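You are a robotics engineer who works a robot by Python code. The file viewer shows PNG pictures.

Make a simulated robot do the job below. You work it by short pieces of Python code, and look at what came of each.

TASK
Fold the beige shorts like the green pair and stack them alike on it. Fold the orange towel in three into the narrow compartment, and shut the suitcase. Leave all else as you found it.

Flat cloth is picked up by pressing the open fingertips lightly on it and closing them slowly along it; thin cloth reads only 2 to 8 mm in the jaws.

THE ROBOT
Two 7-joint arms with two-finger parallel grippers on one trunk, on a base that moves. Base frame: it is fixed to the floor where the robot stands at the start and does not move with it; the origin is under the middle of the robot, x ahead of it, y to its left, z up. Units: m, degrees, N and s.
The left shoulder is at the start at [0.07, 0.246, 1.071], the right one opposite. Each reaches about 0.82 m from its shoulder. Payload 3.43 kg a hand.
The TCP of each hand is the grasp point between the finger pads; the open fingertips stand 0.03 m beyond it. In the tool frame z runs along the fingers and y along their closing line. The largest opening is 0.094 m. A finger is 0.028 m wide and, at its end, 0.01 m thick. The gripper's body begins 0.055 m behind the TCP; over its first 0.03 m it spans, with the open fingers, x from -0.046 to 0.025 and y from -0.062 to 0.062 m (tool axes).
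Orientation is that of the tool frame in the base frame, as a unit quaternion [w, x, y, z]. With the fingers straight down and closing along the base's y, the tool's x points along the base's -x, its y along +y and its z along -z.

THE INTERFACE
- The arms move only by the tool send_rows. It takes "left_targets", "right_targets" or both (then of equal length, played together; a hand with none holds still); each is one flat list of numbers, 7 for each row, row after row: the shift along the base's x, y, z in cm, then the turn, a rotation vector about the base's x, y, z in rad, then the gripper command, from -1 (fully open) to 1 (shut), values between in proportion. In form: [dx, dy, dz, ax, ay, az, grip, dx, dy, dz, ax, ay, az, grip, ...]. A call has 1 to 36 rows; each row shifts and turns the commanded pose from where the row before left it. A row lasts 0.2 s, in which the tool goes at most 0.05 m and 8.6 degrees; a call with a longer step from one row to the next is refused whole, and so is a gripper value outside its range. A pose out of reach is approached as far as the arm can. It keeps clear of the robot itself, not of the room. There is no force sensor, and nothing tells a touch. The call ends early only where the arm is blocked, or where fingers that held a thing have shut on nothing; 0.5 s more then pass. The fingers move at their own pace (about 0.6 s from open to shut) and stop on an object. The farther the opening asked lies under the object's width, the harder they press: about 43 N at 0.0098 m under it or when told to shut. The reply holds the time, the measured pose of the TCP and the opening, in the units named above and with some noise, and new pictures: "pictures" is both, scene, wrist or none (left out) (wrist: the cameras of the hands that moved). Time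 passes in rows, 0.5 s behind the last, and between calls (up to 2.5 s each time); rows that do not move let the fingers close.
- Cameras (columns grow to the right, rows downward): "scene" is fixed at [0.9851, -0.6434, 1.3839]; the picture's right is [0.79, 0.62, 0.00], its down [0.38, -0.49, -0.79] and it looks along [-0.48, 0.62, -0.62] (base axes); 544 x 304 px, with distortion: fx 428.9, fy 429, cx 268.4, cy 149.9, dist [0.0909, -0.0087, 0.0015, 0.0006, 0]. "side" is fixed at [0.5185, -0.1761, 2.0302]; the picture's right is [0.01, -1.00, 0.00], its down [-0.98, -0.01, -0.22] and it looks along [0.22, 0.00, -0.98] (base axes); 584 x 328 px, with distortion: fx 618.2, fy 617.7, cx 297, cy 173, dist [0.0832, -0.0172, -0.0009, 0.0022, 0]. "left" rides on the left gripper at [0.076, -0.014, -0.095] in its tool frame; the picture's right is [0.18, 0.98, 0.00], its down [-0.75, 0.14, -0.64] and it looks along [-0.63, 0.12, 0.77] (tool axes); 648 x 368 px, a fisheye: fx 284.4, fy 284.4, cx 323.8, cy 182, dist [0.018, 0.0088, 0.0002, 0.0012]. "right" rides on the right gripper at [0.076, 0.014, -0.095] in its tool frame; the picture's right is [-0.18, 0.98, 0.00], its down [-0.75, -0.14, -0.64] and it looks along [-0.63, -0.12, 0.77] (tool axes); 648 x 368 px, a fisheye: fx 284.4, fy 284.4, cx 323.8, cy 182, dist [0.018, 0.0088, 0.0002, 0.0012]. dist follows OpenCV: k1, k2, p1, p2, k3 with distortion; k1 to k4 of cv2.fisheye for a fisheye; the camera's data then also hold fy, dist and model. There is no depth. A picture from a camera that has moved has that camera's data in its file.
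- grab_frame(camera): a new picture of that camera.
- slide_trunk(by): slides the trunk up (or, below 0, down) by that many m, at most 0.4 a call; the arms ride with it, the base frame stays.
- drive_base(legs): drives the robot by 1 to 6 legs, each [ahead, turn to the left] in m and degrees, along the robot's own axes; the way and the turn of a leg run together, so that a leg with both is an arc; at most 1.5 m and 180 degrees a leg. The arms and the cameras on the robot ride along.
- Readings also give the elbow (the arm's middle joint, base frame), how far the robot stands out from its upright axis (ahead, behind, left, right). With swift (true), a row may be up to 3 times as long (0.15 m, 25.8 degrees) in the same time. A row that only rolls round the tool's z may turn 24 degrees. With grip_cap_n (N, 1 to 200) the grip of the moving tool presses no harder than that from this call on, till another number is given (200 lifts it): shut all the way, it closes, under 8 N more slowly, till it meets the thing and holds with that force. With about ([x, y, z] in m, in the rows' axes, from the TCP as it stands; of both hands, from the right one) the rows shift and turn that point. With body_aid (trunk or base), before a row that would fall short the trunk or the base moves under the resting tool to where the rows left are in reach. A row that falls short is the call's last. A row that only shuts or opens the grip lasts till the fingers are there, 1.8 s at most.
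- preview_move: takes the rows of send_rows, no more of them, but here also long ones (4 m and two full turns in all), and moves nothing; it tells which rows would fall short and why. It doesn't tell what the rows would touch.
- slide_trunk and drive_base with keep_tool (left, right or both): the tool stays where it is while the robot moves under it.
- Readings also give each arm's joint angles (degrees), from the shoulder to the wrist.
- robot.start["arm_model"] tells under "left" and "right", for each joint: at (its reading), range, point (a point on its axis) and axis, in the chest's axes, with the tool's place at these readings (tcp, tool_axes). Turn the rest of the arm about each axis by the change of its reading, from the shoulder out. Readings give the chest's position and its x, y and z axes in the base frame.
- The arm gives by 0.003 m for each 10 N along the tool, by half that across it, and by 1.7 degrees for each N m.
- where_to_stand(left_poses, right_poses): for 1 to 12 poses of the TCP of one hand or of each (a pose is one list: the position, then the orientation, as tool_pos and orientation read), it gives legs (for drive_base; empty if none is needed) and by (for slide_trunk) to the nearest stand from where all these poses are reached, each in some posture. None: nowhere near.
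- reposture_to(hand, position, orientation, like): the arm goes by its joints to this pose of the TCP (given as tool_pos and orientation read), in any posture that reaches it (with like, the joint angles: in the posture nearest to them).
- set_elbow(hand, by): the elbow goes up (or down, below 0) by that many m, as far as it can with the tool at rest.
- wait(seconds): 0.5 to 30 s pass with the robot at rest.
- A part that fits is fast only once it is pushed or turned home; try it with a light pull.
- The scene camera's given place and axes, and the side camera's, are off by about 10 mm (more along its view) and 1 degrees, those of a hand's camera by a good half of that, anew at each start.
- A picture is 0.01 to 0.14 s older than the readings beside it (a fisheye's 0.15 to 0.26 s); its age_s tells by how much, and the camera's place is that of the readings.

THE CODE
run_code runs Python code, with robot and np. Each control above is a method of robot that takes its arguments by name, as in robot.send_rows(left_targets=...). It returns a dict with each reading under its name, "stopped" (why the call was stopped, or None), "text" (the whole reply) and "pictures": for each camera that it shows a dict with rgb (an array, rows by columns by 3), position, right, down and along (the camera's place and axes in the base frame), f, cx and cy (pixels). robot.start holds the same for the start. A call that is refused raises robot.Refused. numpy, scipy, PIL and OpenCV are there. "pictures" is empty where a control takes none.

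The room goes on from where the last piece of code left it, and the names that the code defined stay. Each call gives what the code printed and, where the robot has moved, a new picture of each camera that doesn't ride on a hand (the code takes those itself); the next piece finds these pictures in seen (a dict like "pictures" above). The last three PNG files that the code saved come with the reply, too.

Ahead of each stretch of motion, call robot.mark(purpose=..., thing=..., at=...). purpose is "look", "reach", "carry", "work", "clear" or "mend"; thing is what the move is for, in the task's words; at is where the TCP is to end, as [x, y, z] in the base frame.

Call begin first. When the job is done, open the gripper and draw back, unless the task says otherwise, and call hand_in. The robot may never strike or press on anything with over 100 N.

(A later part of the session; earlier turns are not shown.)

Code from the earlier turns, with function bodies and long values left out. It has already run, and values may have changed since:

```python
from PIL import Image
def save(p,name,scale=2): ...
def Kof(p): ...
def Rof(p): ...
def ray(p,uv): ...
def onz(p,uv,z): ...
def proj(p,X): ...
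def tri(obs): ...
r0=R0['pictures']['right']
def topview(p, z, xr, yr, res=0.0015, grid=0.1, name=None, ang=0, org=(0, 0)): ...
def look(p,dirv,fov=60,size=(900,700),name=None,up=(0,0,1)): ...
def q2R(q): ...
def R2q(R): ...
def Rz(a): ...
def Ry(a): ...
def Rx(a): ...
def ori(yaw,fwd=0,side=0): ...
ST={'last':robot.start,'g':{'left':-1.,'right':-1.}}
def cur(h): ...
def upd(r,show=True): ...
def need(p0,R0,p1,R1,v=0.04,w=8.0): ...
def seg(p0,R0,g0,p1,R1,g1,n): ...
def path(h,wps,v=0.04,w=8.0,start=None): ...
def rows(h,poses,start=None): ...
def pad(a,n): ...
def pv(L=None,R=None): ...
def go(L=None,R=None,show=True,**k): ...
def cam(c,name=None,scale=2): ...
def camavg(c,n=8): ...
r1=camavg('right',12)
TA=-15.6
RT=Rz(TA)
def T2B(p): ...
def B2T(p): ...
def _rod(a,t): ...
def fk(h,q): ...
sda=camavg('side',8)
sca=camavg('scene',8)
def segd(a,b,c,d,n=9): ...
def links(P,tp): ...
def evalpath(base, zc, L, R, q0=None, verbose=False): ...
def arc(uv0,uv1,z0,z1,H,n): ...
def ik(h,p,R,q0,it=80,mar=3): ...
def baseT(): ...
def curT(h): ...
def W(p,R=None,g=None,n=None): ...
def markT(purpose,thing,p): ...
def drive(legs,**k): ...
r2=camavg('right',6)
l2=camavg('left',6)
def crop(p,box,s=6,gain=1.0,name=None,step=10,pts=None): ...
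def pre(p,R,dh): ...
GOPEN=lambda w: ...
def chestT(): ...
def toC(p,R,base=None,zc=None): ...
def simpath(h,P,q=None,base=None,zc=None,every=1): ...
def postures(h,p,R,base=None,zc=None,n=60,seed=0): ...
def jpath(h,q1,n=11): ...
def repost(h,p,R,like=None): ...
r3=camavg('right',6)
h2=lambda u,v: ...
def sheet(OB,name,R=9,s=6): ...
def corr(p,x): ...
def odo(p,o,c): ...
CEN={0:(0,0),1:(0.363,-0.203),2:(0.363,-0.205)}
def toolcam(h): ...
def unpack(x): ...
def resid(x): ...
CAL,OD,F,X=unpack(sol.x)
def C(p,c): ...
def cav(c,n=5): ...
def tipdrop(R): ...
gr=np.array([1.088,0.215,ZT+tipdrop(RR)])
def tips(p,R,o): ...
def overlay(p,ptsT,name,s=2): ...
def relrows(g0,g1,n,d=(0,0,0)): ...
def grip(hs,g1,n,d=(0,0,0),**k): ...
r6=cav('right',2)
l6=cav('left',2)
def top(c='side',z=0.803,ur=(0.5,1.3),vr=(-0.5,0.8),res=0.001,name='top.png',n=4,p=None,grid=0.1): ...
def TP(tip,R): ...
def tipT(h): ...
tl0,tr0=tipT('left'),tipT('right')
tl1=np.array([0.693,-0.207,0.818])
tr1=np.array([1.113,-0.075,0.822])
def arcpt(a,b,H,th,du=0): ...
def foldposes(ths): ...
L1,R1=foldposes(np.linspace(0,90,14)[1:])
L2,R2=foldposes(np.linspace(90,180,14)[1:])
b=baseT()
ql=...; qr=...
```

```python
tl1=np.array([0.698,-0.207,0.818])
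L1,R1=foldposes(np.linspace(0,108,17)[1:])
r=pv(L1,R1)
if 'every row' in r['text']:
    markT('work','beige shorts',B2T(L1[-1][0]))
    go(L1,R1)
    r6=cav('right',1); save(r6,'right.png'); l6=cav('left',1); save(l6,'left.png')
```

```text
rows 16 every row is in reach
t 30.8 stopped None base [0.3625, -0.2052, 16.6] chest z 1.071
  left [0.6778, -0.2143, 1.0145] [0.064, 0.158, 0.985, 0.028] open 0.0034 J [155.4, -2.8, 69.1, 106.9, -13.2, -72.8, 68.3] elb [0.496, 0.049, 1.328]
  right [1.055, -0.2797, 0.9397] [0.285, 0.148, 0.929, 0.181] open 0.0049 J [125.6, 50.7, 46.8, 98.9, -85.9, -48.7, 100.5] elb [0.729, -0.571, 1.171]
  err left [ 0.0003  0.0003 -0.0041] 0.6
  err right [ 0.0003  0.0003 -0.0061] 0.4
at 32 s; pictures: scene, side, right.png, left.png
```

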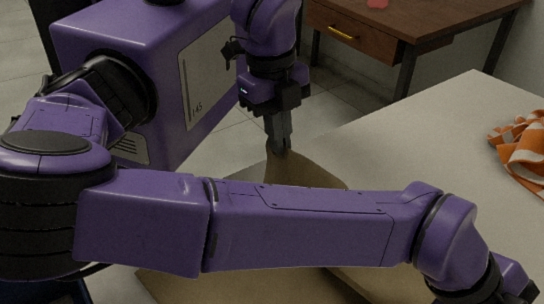

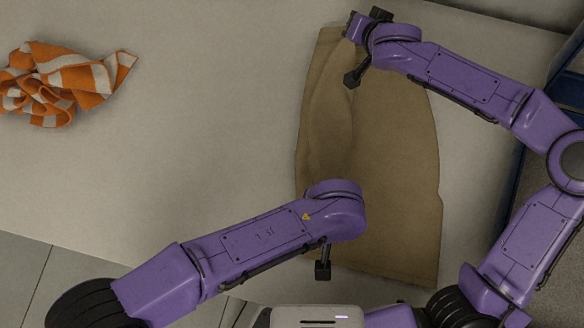

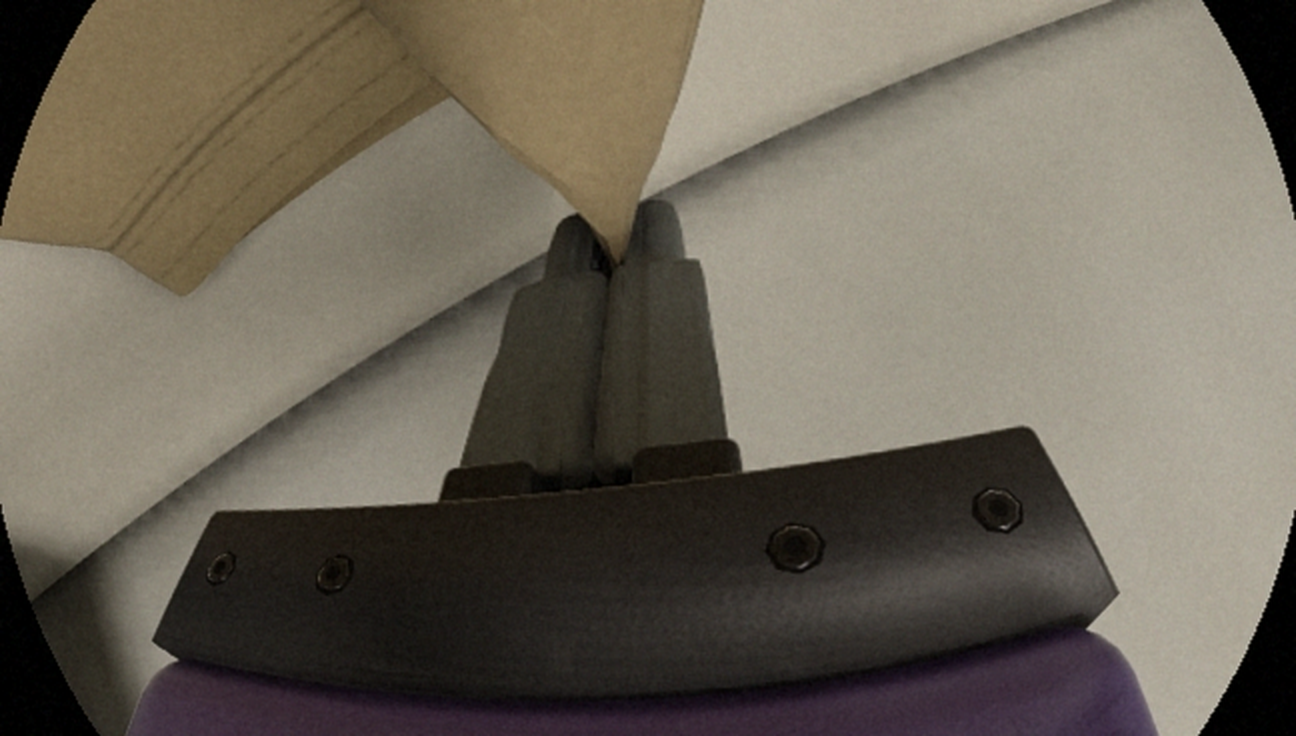

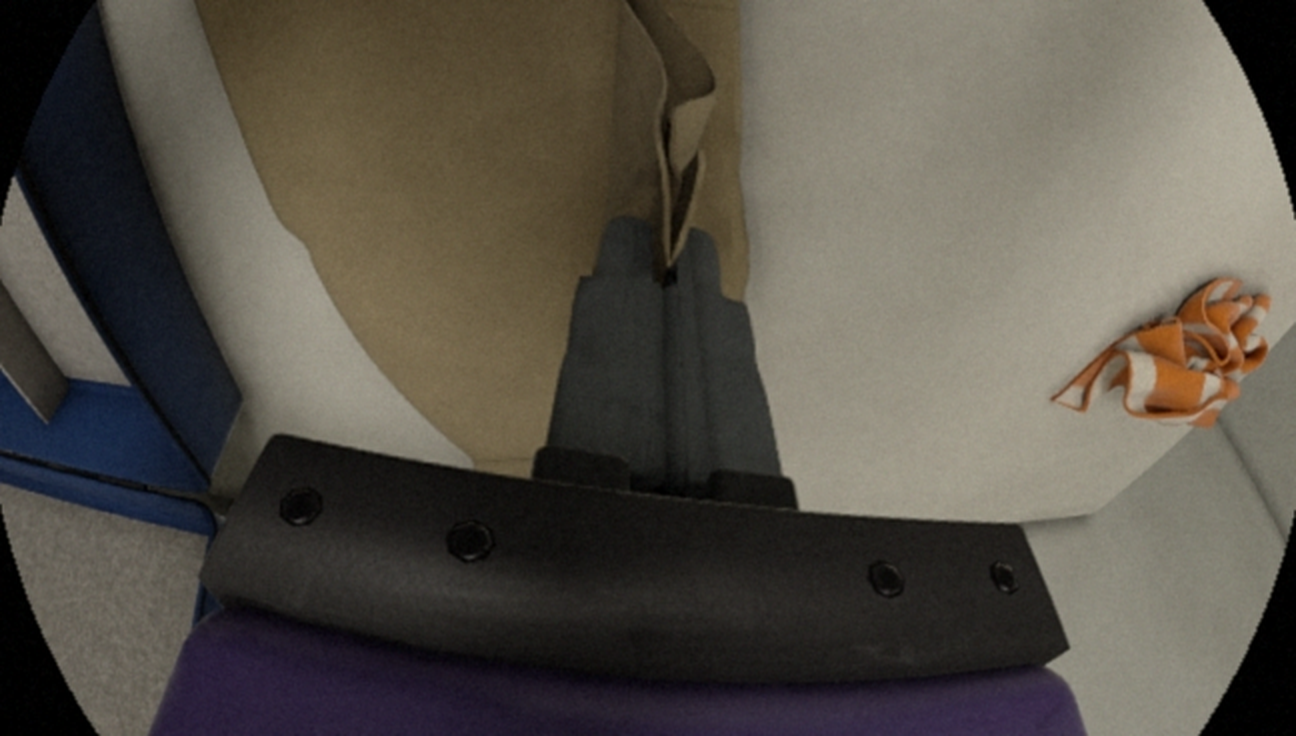

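```python
markT('work','beige shorts',TP(tl1,ori(0,10)))
drive([[0,-28]],keep_tool='both')
print(tipT('left'),tipT('right'))
def foldposes(ths,lean=14):
    L=[];R=[]
    for th in np.radians(ths):
        s=th/np.pi
        Rl=Rx(4+(lean-4)*(s-0.6)/0.4)*ori(-5+5*s,3+7*s); Rr=Rx(42*s)*ori(10-10*s,33-5*s)
        L.append((T2B(TP(arcpt(tl0,tl1,0.185,th,0.022),Rl)),RT*Rl,1)); R.append((T2B(TP(arcpt(tr0,tr1,0.11,th,-0.004),Rr)),RT*Rr,1))
    return L,R
for lean in(20,12,4):
    L2,R2=foldposes(np.linspace(108,180,12)[1:],lean); pv(L2,R2)
sd7=top()
```

```text
t 37.3 stopped None base [0.3629, -0.2009, -11.4] chest z 1.0709
  left [0.6781, -0.213, 1.0147] [0.063, 0.157, 0.985, 0.027] open 0.0034 J [169.0, 16.9, 52.8, 128.6, -11.5, -70.8, 80.8] elb [0.563, 0.071, 1.346]
  right [1.0553, -0.2787, 0.9403] [0.286, 0.149, 0.929, 0.184] open 0.0049 J [105.1, 4.0, 66.1, 58.1, -65.5, -48.1, 75.1] elb [0.664, -0.507, 1.135]
baseT [ 0.4036 -0.0959  4.2   ] stands [0.72, 0.27, 0.38, 0.32]
[ 0.714  -0.0208  0.985 ] [1.1062 0.0275 0.9172]
rows 11 every row is in reach
rows 11 every row is in reach
rows 11 every row is in reach
at 37 s; pictures: scene, side, top.png
```

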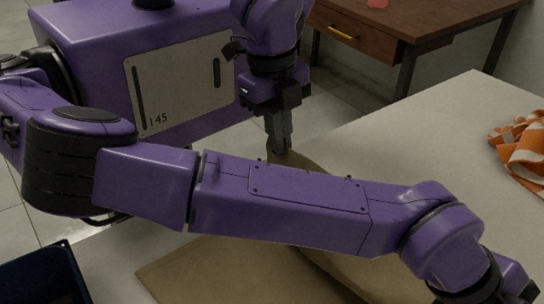

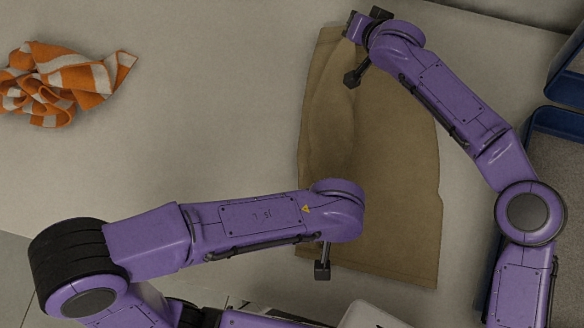

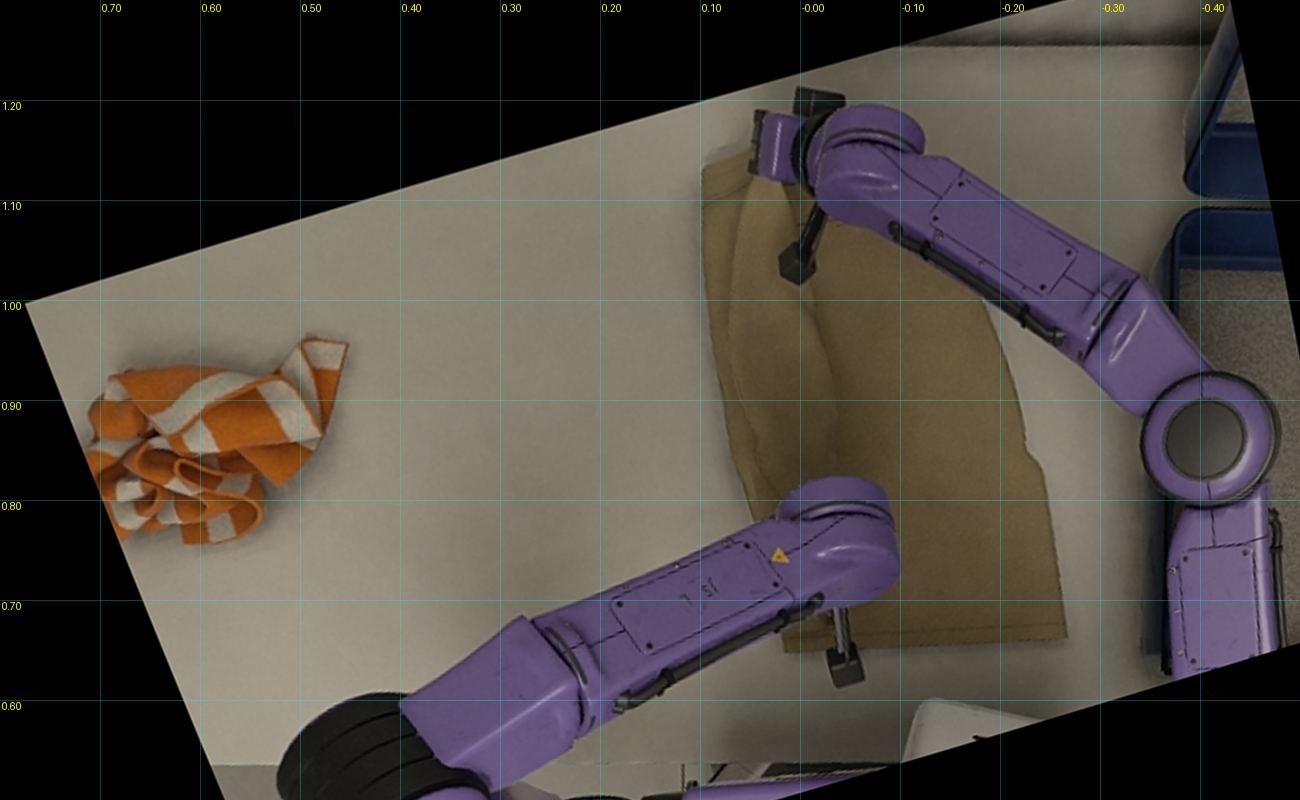

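```python
L2,R2=foldposes(np.linspace(108,180,12)[1:],20)
go(L2,R2)
print(tipT('left'),tipT('right'))
r8=cav('right',2); save(r8,'right.png'); l8=cav('left',2); save(l8,'left.png'); sd8=top()
```

```text
t 41.5 stopped None base [0.3629, -0.2009, -11.4] chest z 1.0713
  left [0.6091, -0.3954, 0.8457] [0.111, 0.151, 0.97, 0.158] open 0.0034 J [103.2, -22.5, 76.2, 91.1, -44.7, -113.7, 141.7] elb [0.7, -0.159, 1.123]
  right [1.0328, -0.386, 0.8417] [0.271, 0.209, 0.885, 0.315] open 0.0049 J [91.6, 26.4, 69.2, 71.3, -67.4, -26.1, 59.4] elb [0.631, -0.614, 1.068]
  err left [ 0.0002  0.     -0.0001] 0.5
  err right [-0.0007 -0.0012  0.    ] 0.2
[ 0.6984 -0.207   0.8179] [ 1.1126 -0.0763  0.8221]
at 42 s; pictures: scene, side, right.png, left.png, top.png
```

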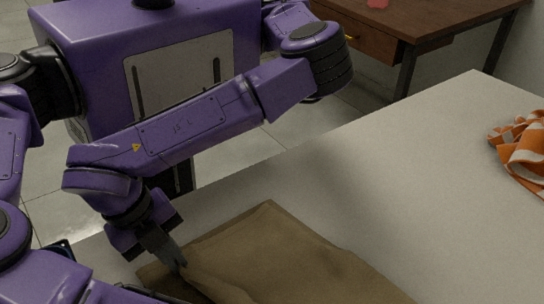

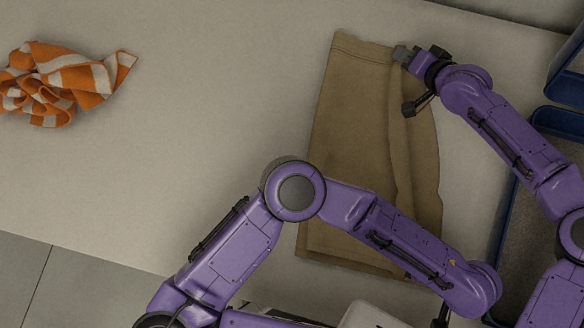

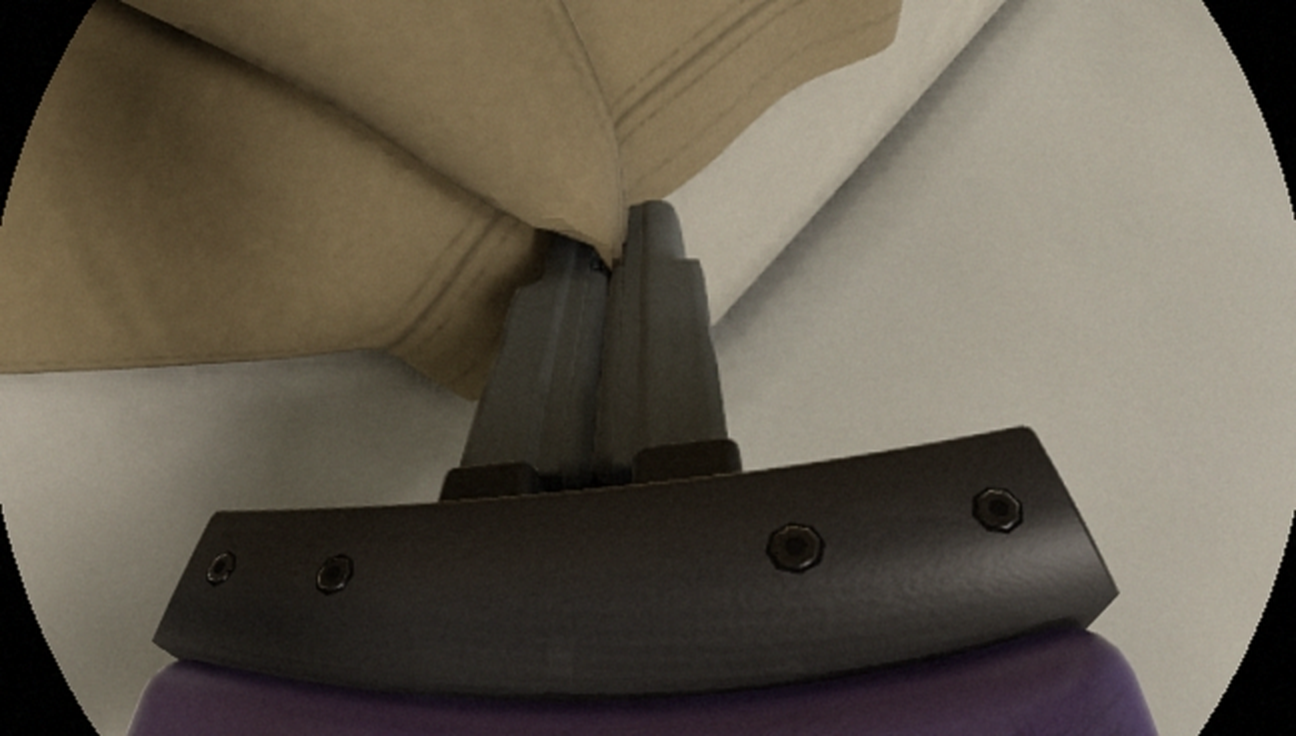

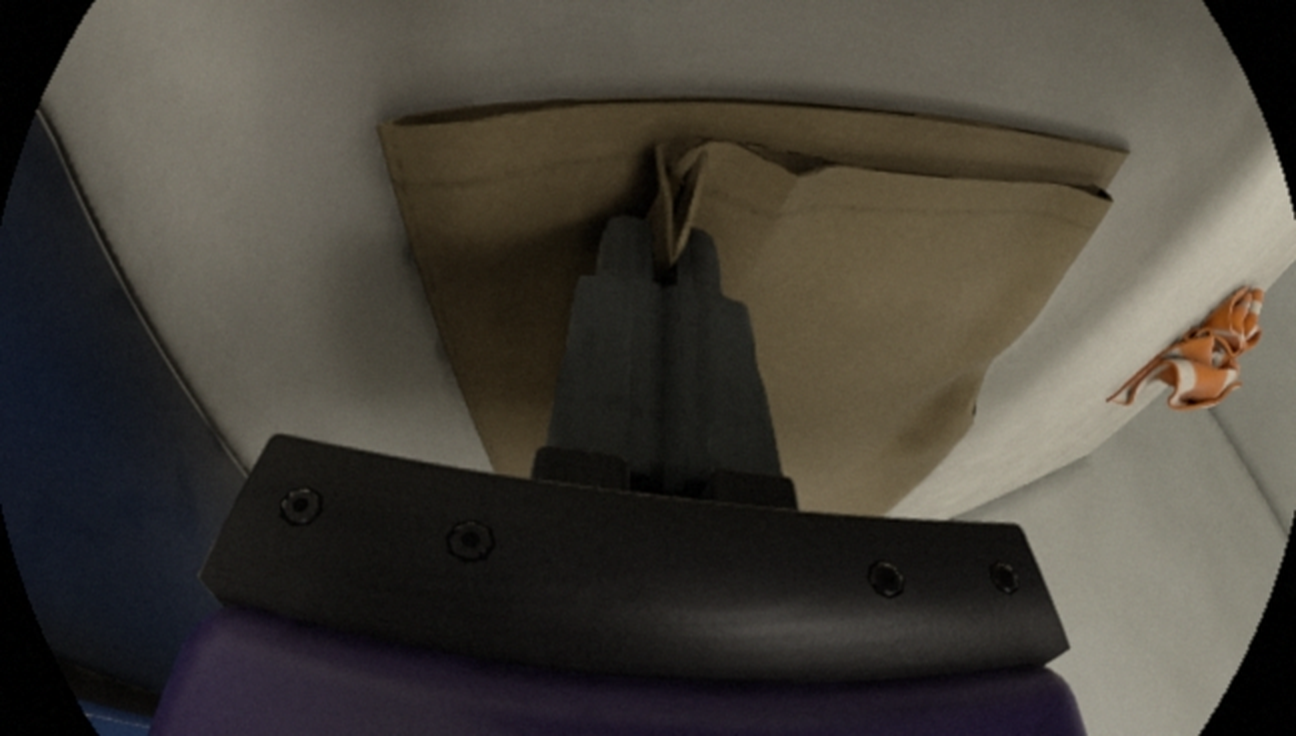

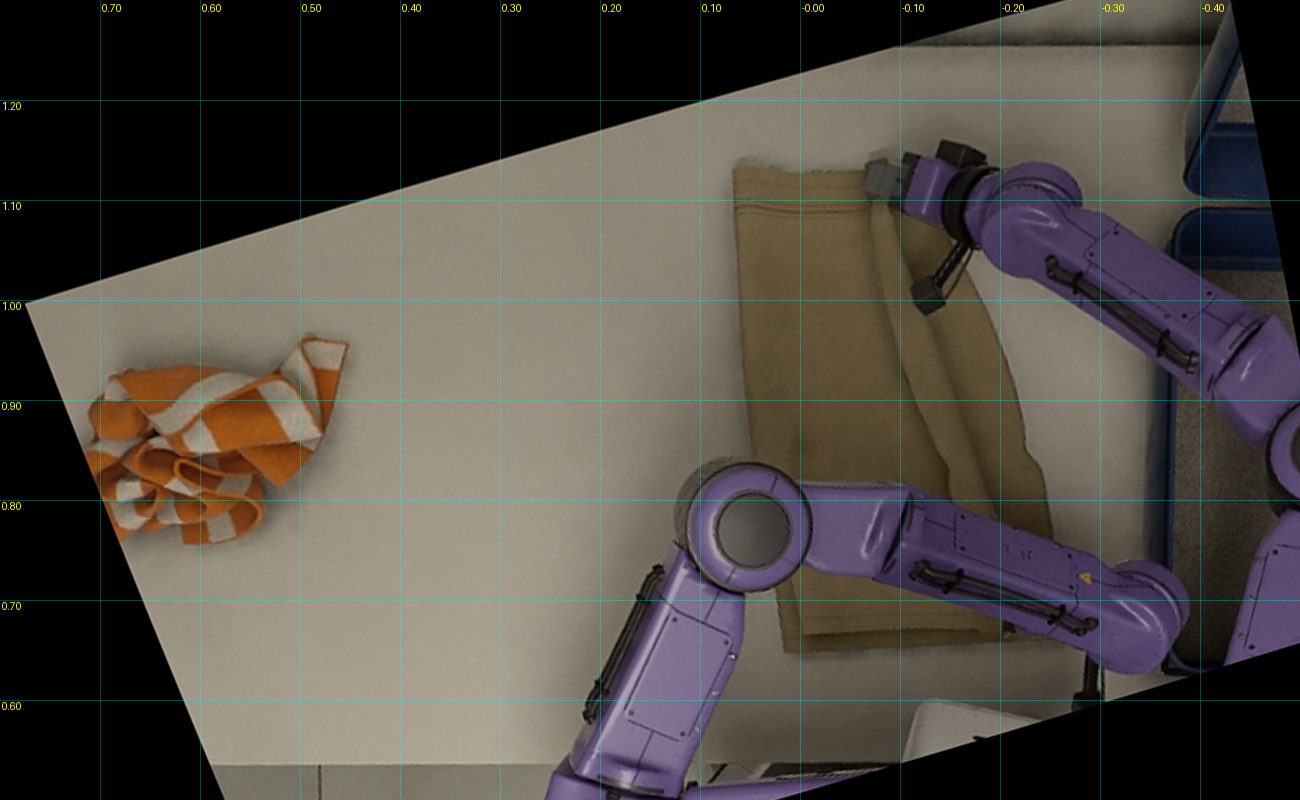

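```python
pl,Rl=curT('left'); pr,Rr=curT('right')
PL=path('left',[W(pl+[0,-0.003,0.004],None,GOPEN(0.02),2),W(pl+[0,-0.012,0.012],None,GOPEN(0.04),2),W(pl+[0,-0.025,0.05],Rx(-8)*Rl,GOPEN(0.05),3),W(pl+[0.01,0.02,0.12],ori(-10,8),GOPEN(0.06),3)])
PR=path('right',[W(pr+[0,-0.003,0.004],None,GOPEN(0.02),2),W(pr+[0,-0.012,0.012],None,GOPEN(0.04),2),W(pr+[0,-0.05,0.045],None,GOPEN(0.05),3),W(pr+[-0.04,-0.08,0.12],Rx(25)*ori(10,20),GOPEN(0.06),3)])
r=pv(PL,PR)
if 'every row' in r['text']:
    markT('clear','beige shorts',B2T(PL[-1][0])); go(PL,PR)
    r8=cav('right',2); save(r8,'right.png'); l8=cav('left',2); save(l8,'left.png'); sd8=top()
```

```text
rows 10 every row is in reach
t 44.6 stopped None base [0.3629, -0.2009, -11.4] chest z 1.0717
  left [0.6236, -0.3785, 0.9659] [0.065, 0.22, 0.973, -0.014] open 0.0597 J [95.9, -2.5, 100.0, 107.5, -47.1, -121.9, 137.7] elb [0.753, -0.072, 1.106]
  right [0.9735, -0.4509, 0.962] [0.216, 0.086, 0.952, 0.199] open 0.06 J [108.3, 38.1, 71.4, 82.3, -53.3, -59.9, 54.2] elb [0.585, -0.658, 1.14]
  err left [-0.0005  0.0003  0.0002] 0.4
  err right [0.0007 0.0014 0.0003] 0.3
at 45 s; pictures: scene, side, right.png, left.png, top.png
```

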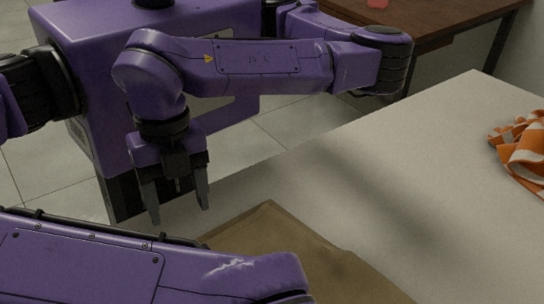

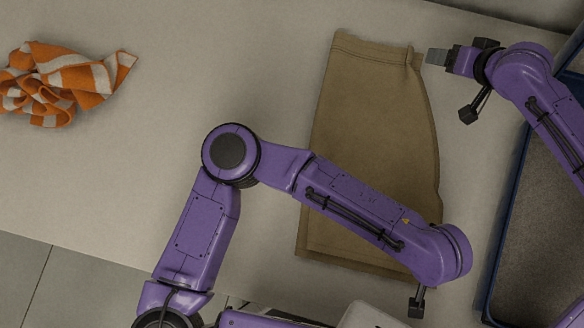

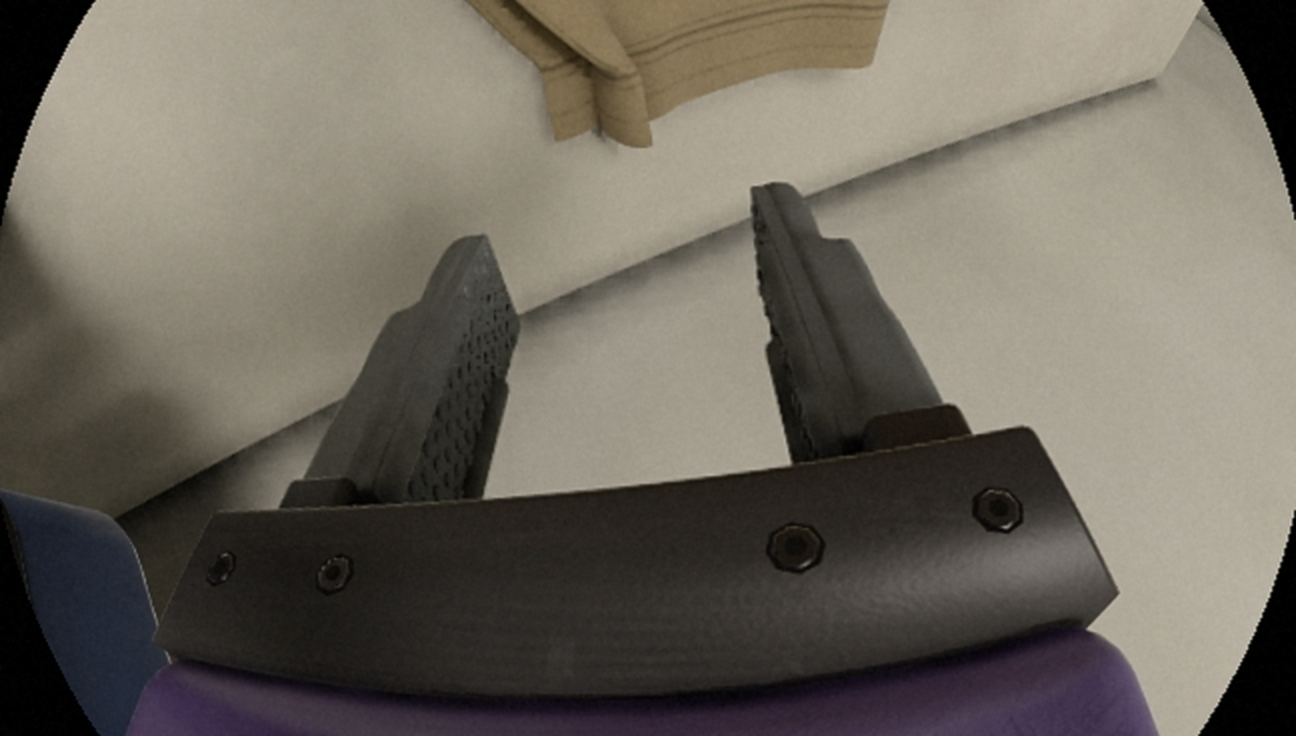

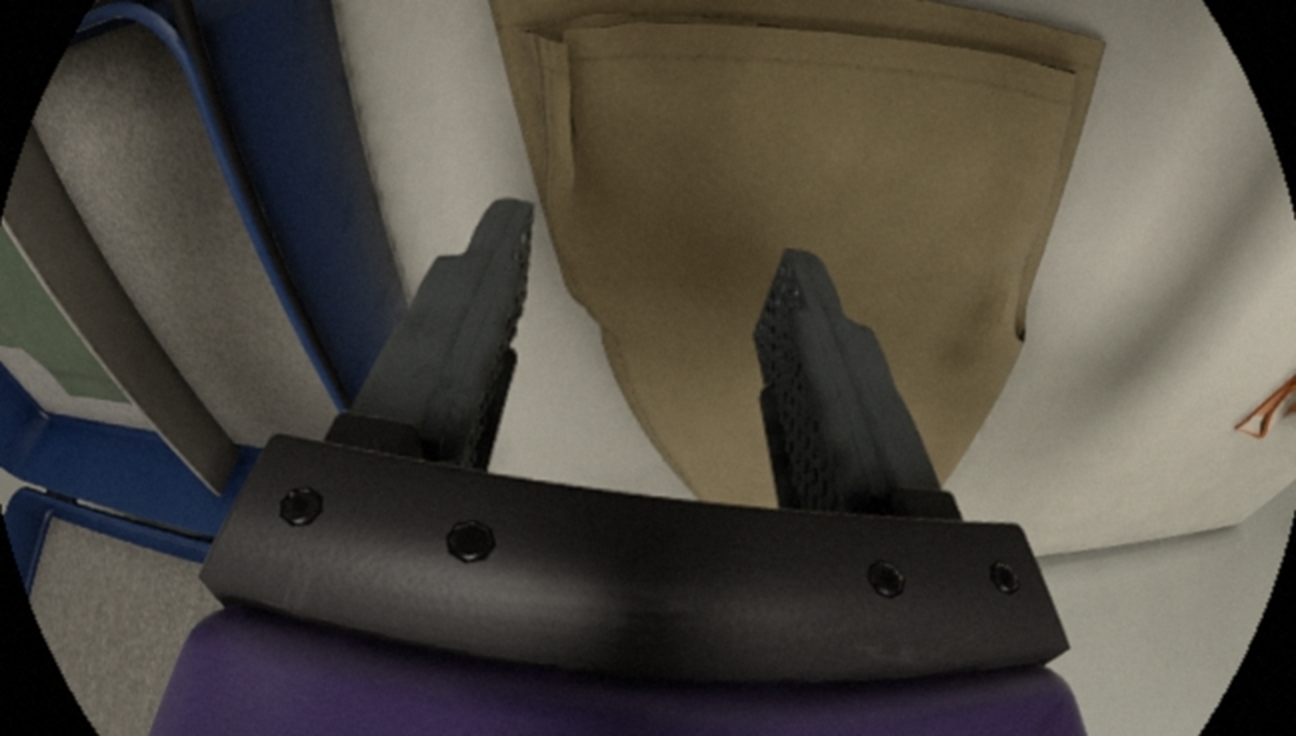

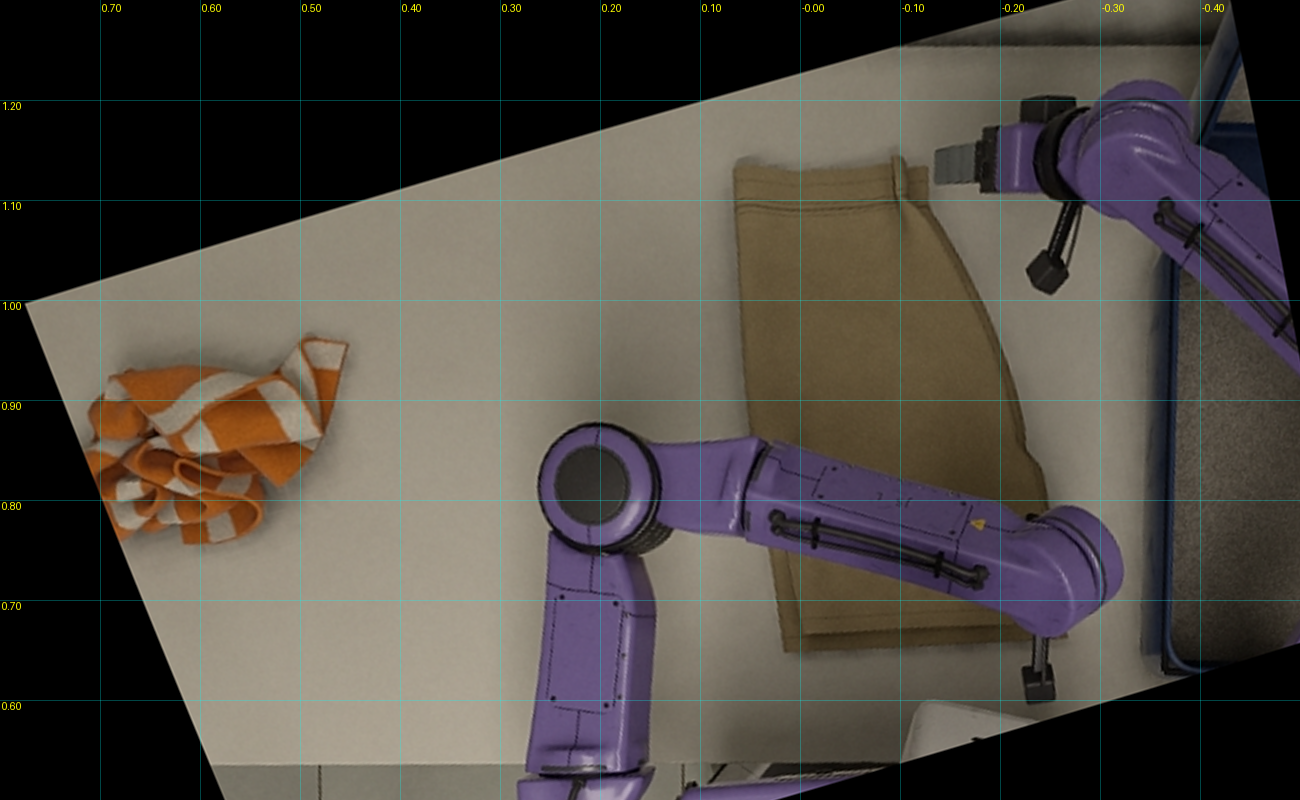

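```python
CM={'sd':C(sda,'side'),'sc':C(sca,'scene'),'r0':odo(C(r0,'right'),OD[0],CEN[0]),'r1':odo(C(r1,'right'),OD[0],CEN[0]),'r2':odo(C(r2,'right'),OD[1],CEN[1]),'r3':odo(C(r3,'right'),OD[1],CEN[1]),'l2':odo(C(l2,'left'),OD[1],CEN[1]),'l8':l8}
RIM={'left':[('l8',h2(190,90)),('l8',h2(230,200)),('l8',h2(280,310)),('l8',h2(335,405)),('l2',h2(65,70)),('l2',h2(120,220)),('l2',h2(175,335)),('sd',(531,128)),('sd',(509,215)),('sd',(488,300)),('r1',h2(1000,130)),('r1',h2(1018,240))],
'front':[('r1',h2(690,5)),('r1',h2(520,120)),('r1',h2(400,215)),('r1',h2(335,277)),('r2',h2(547,5)),('r2',h2(522,70)),('sc',(5,266)),('sc',(45,250))],
'right':[('r1',h2(445,390)),('r1',h2(540,442)),('r2',h2(560,138)),('r2',h2(700,188)),('r2',h2(820,234)),('r3',h2(10,230)),('r3',h2(240,272))],
'back':[('r1',h2(630,435)),('r1',h2(840,350)),('r2',h2(960,250)),('r2',h2(1190,5)),('sd',(555,107)),('sd',(582,114)),('r3',h2(320,238)),('r3',h2(540,42)),('l8',h2(60,493)),('l8',h2(200,538)),('l2',h2(10,435)),('l2',h2(190,457))]}
for z in(0.89,0.90,0.91,0.92):
    print('z',z)
    for k,v in RIM.items():
        P_=np.array([B2T(onz(CM[i],uv,z))[0] for i,uv in v]); print(' ',k,P_[:,1 if k in('left','right') else 0].round(3))
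print([B2T(onz(CM[i],uv,0.9))[0].round(3) for k in RIM for i,uv in RIM[k][:3]])
a=topview(CM['r1'],0.815,(0.55,1.15),(-1.08,-0.3),res=0.001,ang=TA,name='a.png',grid=0.05)
a=topview(CM['r2'],0.815,(0.55,1.15),(-1.08,-0.3),res=0.001,ang=TA,name='b.png',grid=0.05)
```

```text
z 0.89
  left [-0.356 -0.359 -0.361 -0.36  -0.358 -0.363 -0.367 -0.352 -0.348 -0.343
 -0.339 -0.344]
  front [0.623 0.619 0.613 0.611 0.612 0.611 0.623 0.625]
  right [-1.001 -1.007 -0.986 -0.991 -0.992 -0.996 -0.999]
  back [1.057 1.061 1.06  1.055 1.053 1.052 1.046 1.056 1.064 1.089 1.055 1.064]
z 0.9
  left [-0.346 -0.348 -0.35  -0.35  -0.345 -0.349 -0.353 -0.349 -0.345 -0.34
 -0.343 -0.348]
  front [0.62  0.616 0.61  0.608 0.612 0.611 0.633 0.635]
  right [-0.987 -0.993 -0.98  -0.985 -0.986 -0.971 -0.975]
  back [1.042 1.046 1.048 1.043 1.048 1.048 1.04  1.05  1.036 1.059 1.043 1.052]
z 0.91
  left [-0.336 -0.338 -0.34  -0.339 -0.332 -0.336 -0.339 -0.346 -0.342 -0.338
 -0.346 -0.351]
  front [0.616 0.612 0.606 0.604 0.611 0.61  0.643 0.645]
  right [-0.973 -0.979 -0.974 -0.978 -0.979 -0.947 -0.951]
  back [1.027 1.031 1.036 1.031 1.044 1.043 1.033 1.043 1.007 1.029 1.031 1.039]
z 0.92
  left [-0.326 -0.328 -0.329 -0.329 -0.318 -0.322 -0.326 -0.343 -0.339 -0.335
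 -0.35  -0.354]
  front [0.613 0.609 0.603 0.601 0.611 0.61  0.653 0.655]
  right [-0.959 -0.965 -0.968 -0.972 -0.973 -0.923 -0.927]
  back [1.012 1.016 1.024 1.019 1.039 1.039 1.027 1.036 0.979 0.999 1.019 1.027]
[array([ 0.659, -0.346,  0.9  ]), array([ 0.702, -0.348,  0.9  ]), array([ 0.756, -0.35 ,  0.9  ]), array([ 0.62 , -0.511,  0.9  ]), array([ 0.616, -0.656,  0.9  ]), array([ 0.61 , -0.797,  0.9  ]), array([ 0.806, -0.987,  0.9  ]), array([ 0.976, -0.993,  0.9  ]), array([ 0.653, -0.98 ,  0.9  ]), array([ 1.042, -0.885,  0.9  ]), array([ 1.046, -0.58 ,  0.9  ]), array([ 1.048, -0.937,  0.9  ])]
at 45 s; pictures: a.png, b.png
```

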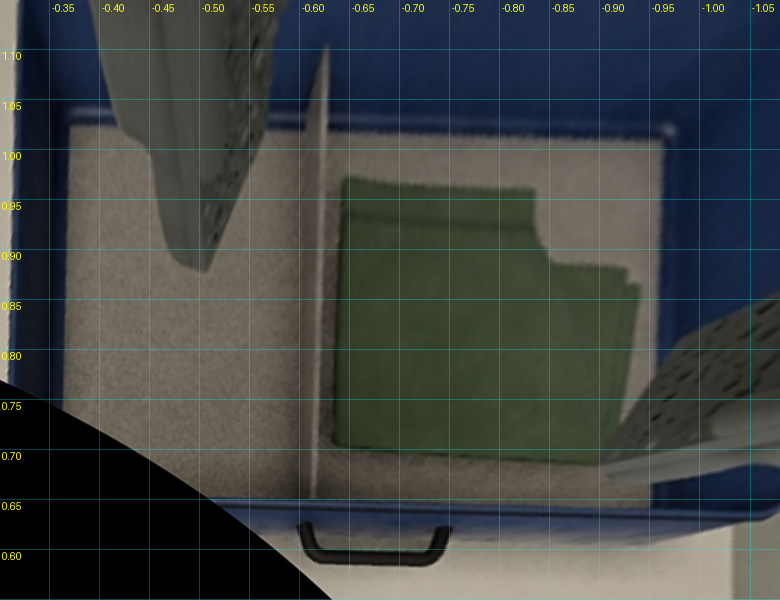

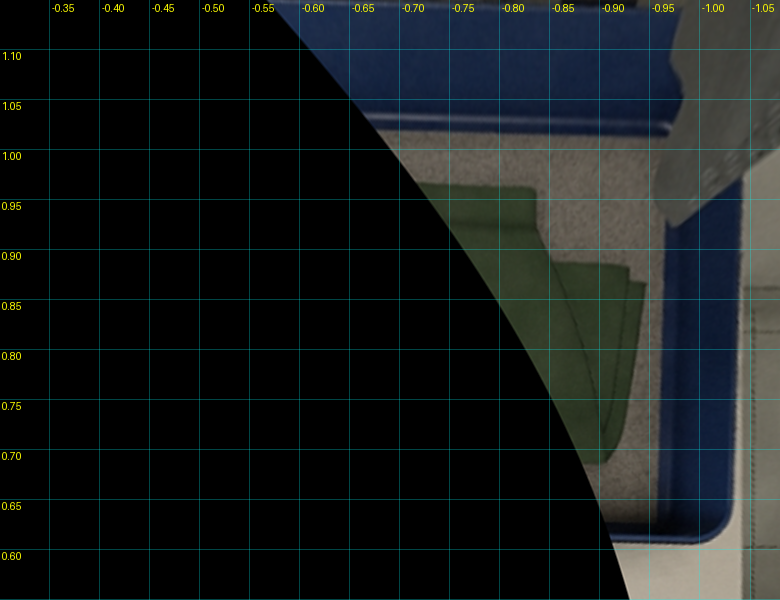

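```python
def layposes(yr,leanL=10,leanR=10,n=5):
    L=[];R=[]
    keys=[(0.99,1.20,10),(0.995,1.08,12),(0.90,0.99,15),(0.81,0.91,15),(0.728,0.838,15)]
    for u,z,ph in keys:
        Rl=Rz(-2.4)*Ry(-ph)*ori(-90,leanL); Rr=Rz(-2.4)*Ry(-ph)*(ori(90,leanR) if yr>0 else ori(-90,-leanR))
        dv=-(u-0.728)*0.04
        L.append((TP([u,-0.673+dv,z],Rl),Rl)); R.append((TP([u-0.008,-0.873+dv,z],Rr),Rr))
    return L,R
for yr in(90,-90):
    Rl=ori(-87.5,10); Rr=ori(92.5,10) if yr>0 else ori(-87.5,-10)
    PL=path('left',[W([0.80,-0.04,0.97],ori(-55,10)),W(TP([0.853,0.01,0.81],Rl),Rl)]); PR=path('right',[W([0.92,-0.21,0.96],ori(yr*0.6,10)),W(TP([0.862,-0.19,0.81],Rr),Rr)])
    pv(PL,PR); ql=simpath('left',PL,every=50); qr=simpath('right',PR,every=50)
    L,R=layposes(yr)
    for base in((0.44,-0.40,-40),(0.44,-0.48,-30),(0.42,-0.56,-20),(0.42,-0.66,-10)):
        print(yr,base,evalpath(base,1.24,L,R,q0={'left':ql,'right':qr}))
```

```text
rows 12 every row is in reach
0 0.0 [  92.    3.  102.  111.  -48. -124.  129.] elb [0.36 0.23 0.02]
10 0.0 [  41.   23.  138.  109.  -66. -145.   24.] elb [ 0.26  0.34 -0.19]
0 0.0 [109.  39.  72.  85. -52. -65.  50.] elb [ 0.3  -0.41  0.07]
11 0.0 [100.  49.  71. 114. -61. -81.  -3.] elb [ 0.28 -0.45  0.03]
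90 (0.44, -0.4, -40) (np.float64(0.11628534037794543), np.float64(0.19357356079654736))
90 (0.44, -0.48, -30) (np.float64(0.00019074167959037738), np.float64(0.21057880866173562))
90 (0.42, -0.56, -20) (np.float64(0.00020625236746634663), np.float64(0.21057880866173567))
90 (0.42, -0.66, -10) (np.float64(0.0002683668227750136), np.float64(0.2105788086617357))
rows 14 every row is in reach
0 0.0 [  92.    3.  102.  111.  -48. -124.  129.] elb [0.36 0.23 0.02]
10 0.0 [  41.   23.  138.  109.  -66. -145.   24.] elb [ 0.26  0.34 -0.19]
0 0.0 [112.  38.  67.  86. -56. -61.  66.] elb [ 0.3  -0.4   0.08]
13 0.0 [128.  34.  39. 114. -47. -54. 161.] elb [ 0.28 -0.39  0.14]
-90 (0.44, -0.4, -40) (np.float64(0.11623168501707803), np.float64(0.20772125788392895))
-90 (0.44, -0.48, -30) (np.float64(0.00018208986174364153), np.float64(0.21057880866173562))
-90 (0.42, -0.56, -20) (np.float64(0.00020625236746634663), np.float64(0.21057880866173567))
-90 (0.42, -0.66, -10) (np.float64(0.0002683668227750136), np.float64(0.2105788086617357))
at 45 s; pictures: scene, side
```

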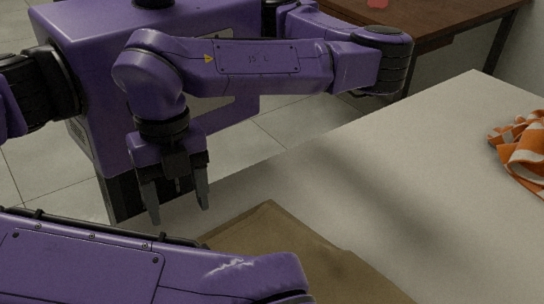

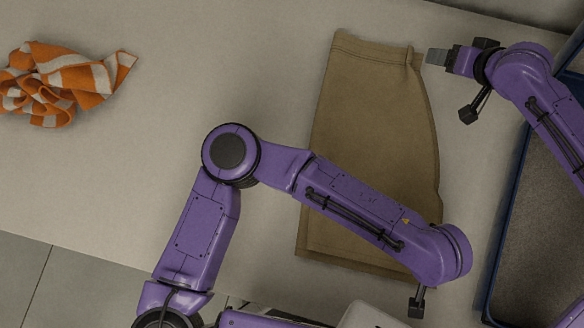

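```python
RLg=ori(-87.5,10); RRg=ori(92.5,10)
hl=TP([0.853,0.012,0.91],RLg); hr=TP([0.862,-0.19,0.91],RRg)
for q,e in postures('left',hl,RLg)[::3]: print(q.round(0),e.round(2))
q1,e,_=ik('left',*toC(hl,RLg),[135,40,60,110,-45,-75,0]); print(q1,e); jpath('left',q1,6)
```

```text
[ 57.  25. 137. 109.   1. 160.  84.] [ 0.31  0.35 -0.13]
[  73.   36.  118.  109.  -49. -127.   23.] [ 0.31  0.39 -0.06]
[  82.   39.  108.  109.  -49. -116.   17.] [ 0.31  0.41 -0.02]
[107.  40.  81. 109. -45. -94.   3.] [0.3  0.41 0.06]
[113.  39.  74. 109. -43. -88.  -1.] [0.3  0.41 0.09]
[122.  36.  64. 109. -40. -81.  -6.] [0.29 0.4  0.12]
[129.  33.  56. 109. -36. -74. -12.] [0.28 0.38 0.15]
[131.  32.  54. 109. -34. -72. -14.] [0.28 0.38 0.16]
[140.  24.  43. 109. -24. -64. -24.] [0.26 0.35 0.19]
[141.  23.  42. 109. 123.  63. 121.] [0.26 0.34 0.2 ]
[142.  22.  40. 109. 126.  61. 119.] [0.26 0.34 0.2 ]
[143.  21.  39. 109. 128.  60. 118.] [0.25 0.33 0.21]
[148.  15.  33. 109. -10. -56. -38.] [0.24 0.3  0.23]
[152.   8.  27. 109.   2. -54. -48.] [0.23 0.27 0.24]
[153.   5.  26. 109.   5. -53. -51.] [0.22 0.26 0.25]
[154.   3.  24. 109.  10. -53. -54.] [0.22 0.25 0.25]
[160. -13.  14. 109.  38. -56. -74.] [0.19 0.17 0.25]
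[125.0651  34.7928  60.0485 108.7311 -37.8495 -77.5357  -8.7456] 1.4540921591419425e-05
0.0 [ 0.7  -0.2   0.97] zaxis [ 0.13 -0.02 -0.99] elb [0.74 0.13 1.11]
0.2 [ 0.73 -0.16  0.94] zaxis [ 0.08  0.04 -1.  ] elb [0.74 0.17 1.13]
0.4 [ 0.77 -0.11  0.93] zaxis [ 0.03  0.06 -1.  ] elb [0.73 0.21 1.16]
0.6 [ 0.8  -0.07  0.93] zaxis [-0.01  0.02 -1.  ] elb [0.71 0.25 1.18]
0.8 [ 0.83 -0.03  0.93] zaxis [-0.02 -0.06 -1.  ] elb [0.69 0.28 1.19]
1.0 [0.85 0.02 0.94] zaxis [ 0.01 -0.17 -0.98] elb [0.66 0.31 1.2 ]
at 45 s; pictures: none, as the robot has not moved
```

```python
a=crop(r8,(230,0,380,90),6,1.5); b=crop(l8,(230,0,380,120),6,2.0)
im=Image.new('RGB',(900,1260)); im.paste(a,(0,0)); im.paste(b,(0,540)); im.save('a.png')
markT('reach','beige shorts',TP([0.853,0.012,0.805],RLg))
repost('left',hl,RLg,q1)
l9=cav('left',3); save(l9,'left.png'); sd9=top(ur=(0.55,1.25),vr=(-0.4,0.2),res=0.0008)
```

```text
t 47.8 stopped None base [0.3629, -0.2009, -11.4] chest z 1.0715
  left [0.826, -0.2132, 0.9394] [0.053, 0.78, 0.619, -0.069] open 0.0597 J [127.8, 33.6, 57.0, 108.9, -36.0, -75.3, -11.0] elb [0.715, 0.12, 1.215]
  right [0.9737, -0.4514, 0.9619] [0.216, 0.086, 0.952, 0.199] open 0.06 J [108.4, 38.1, 71.4, 82.2, -53.2, -60.0, 54.2] elb [0.585, -0.658, 1.14]
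at 48 s; pictures: scene, side, a.png, left.png, top.png
```

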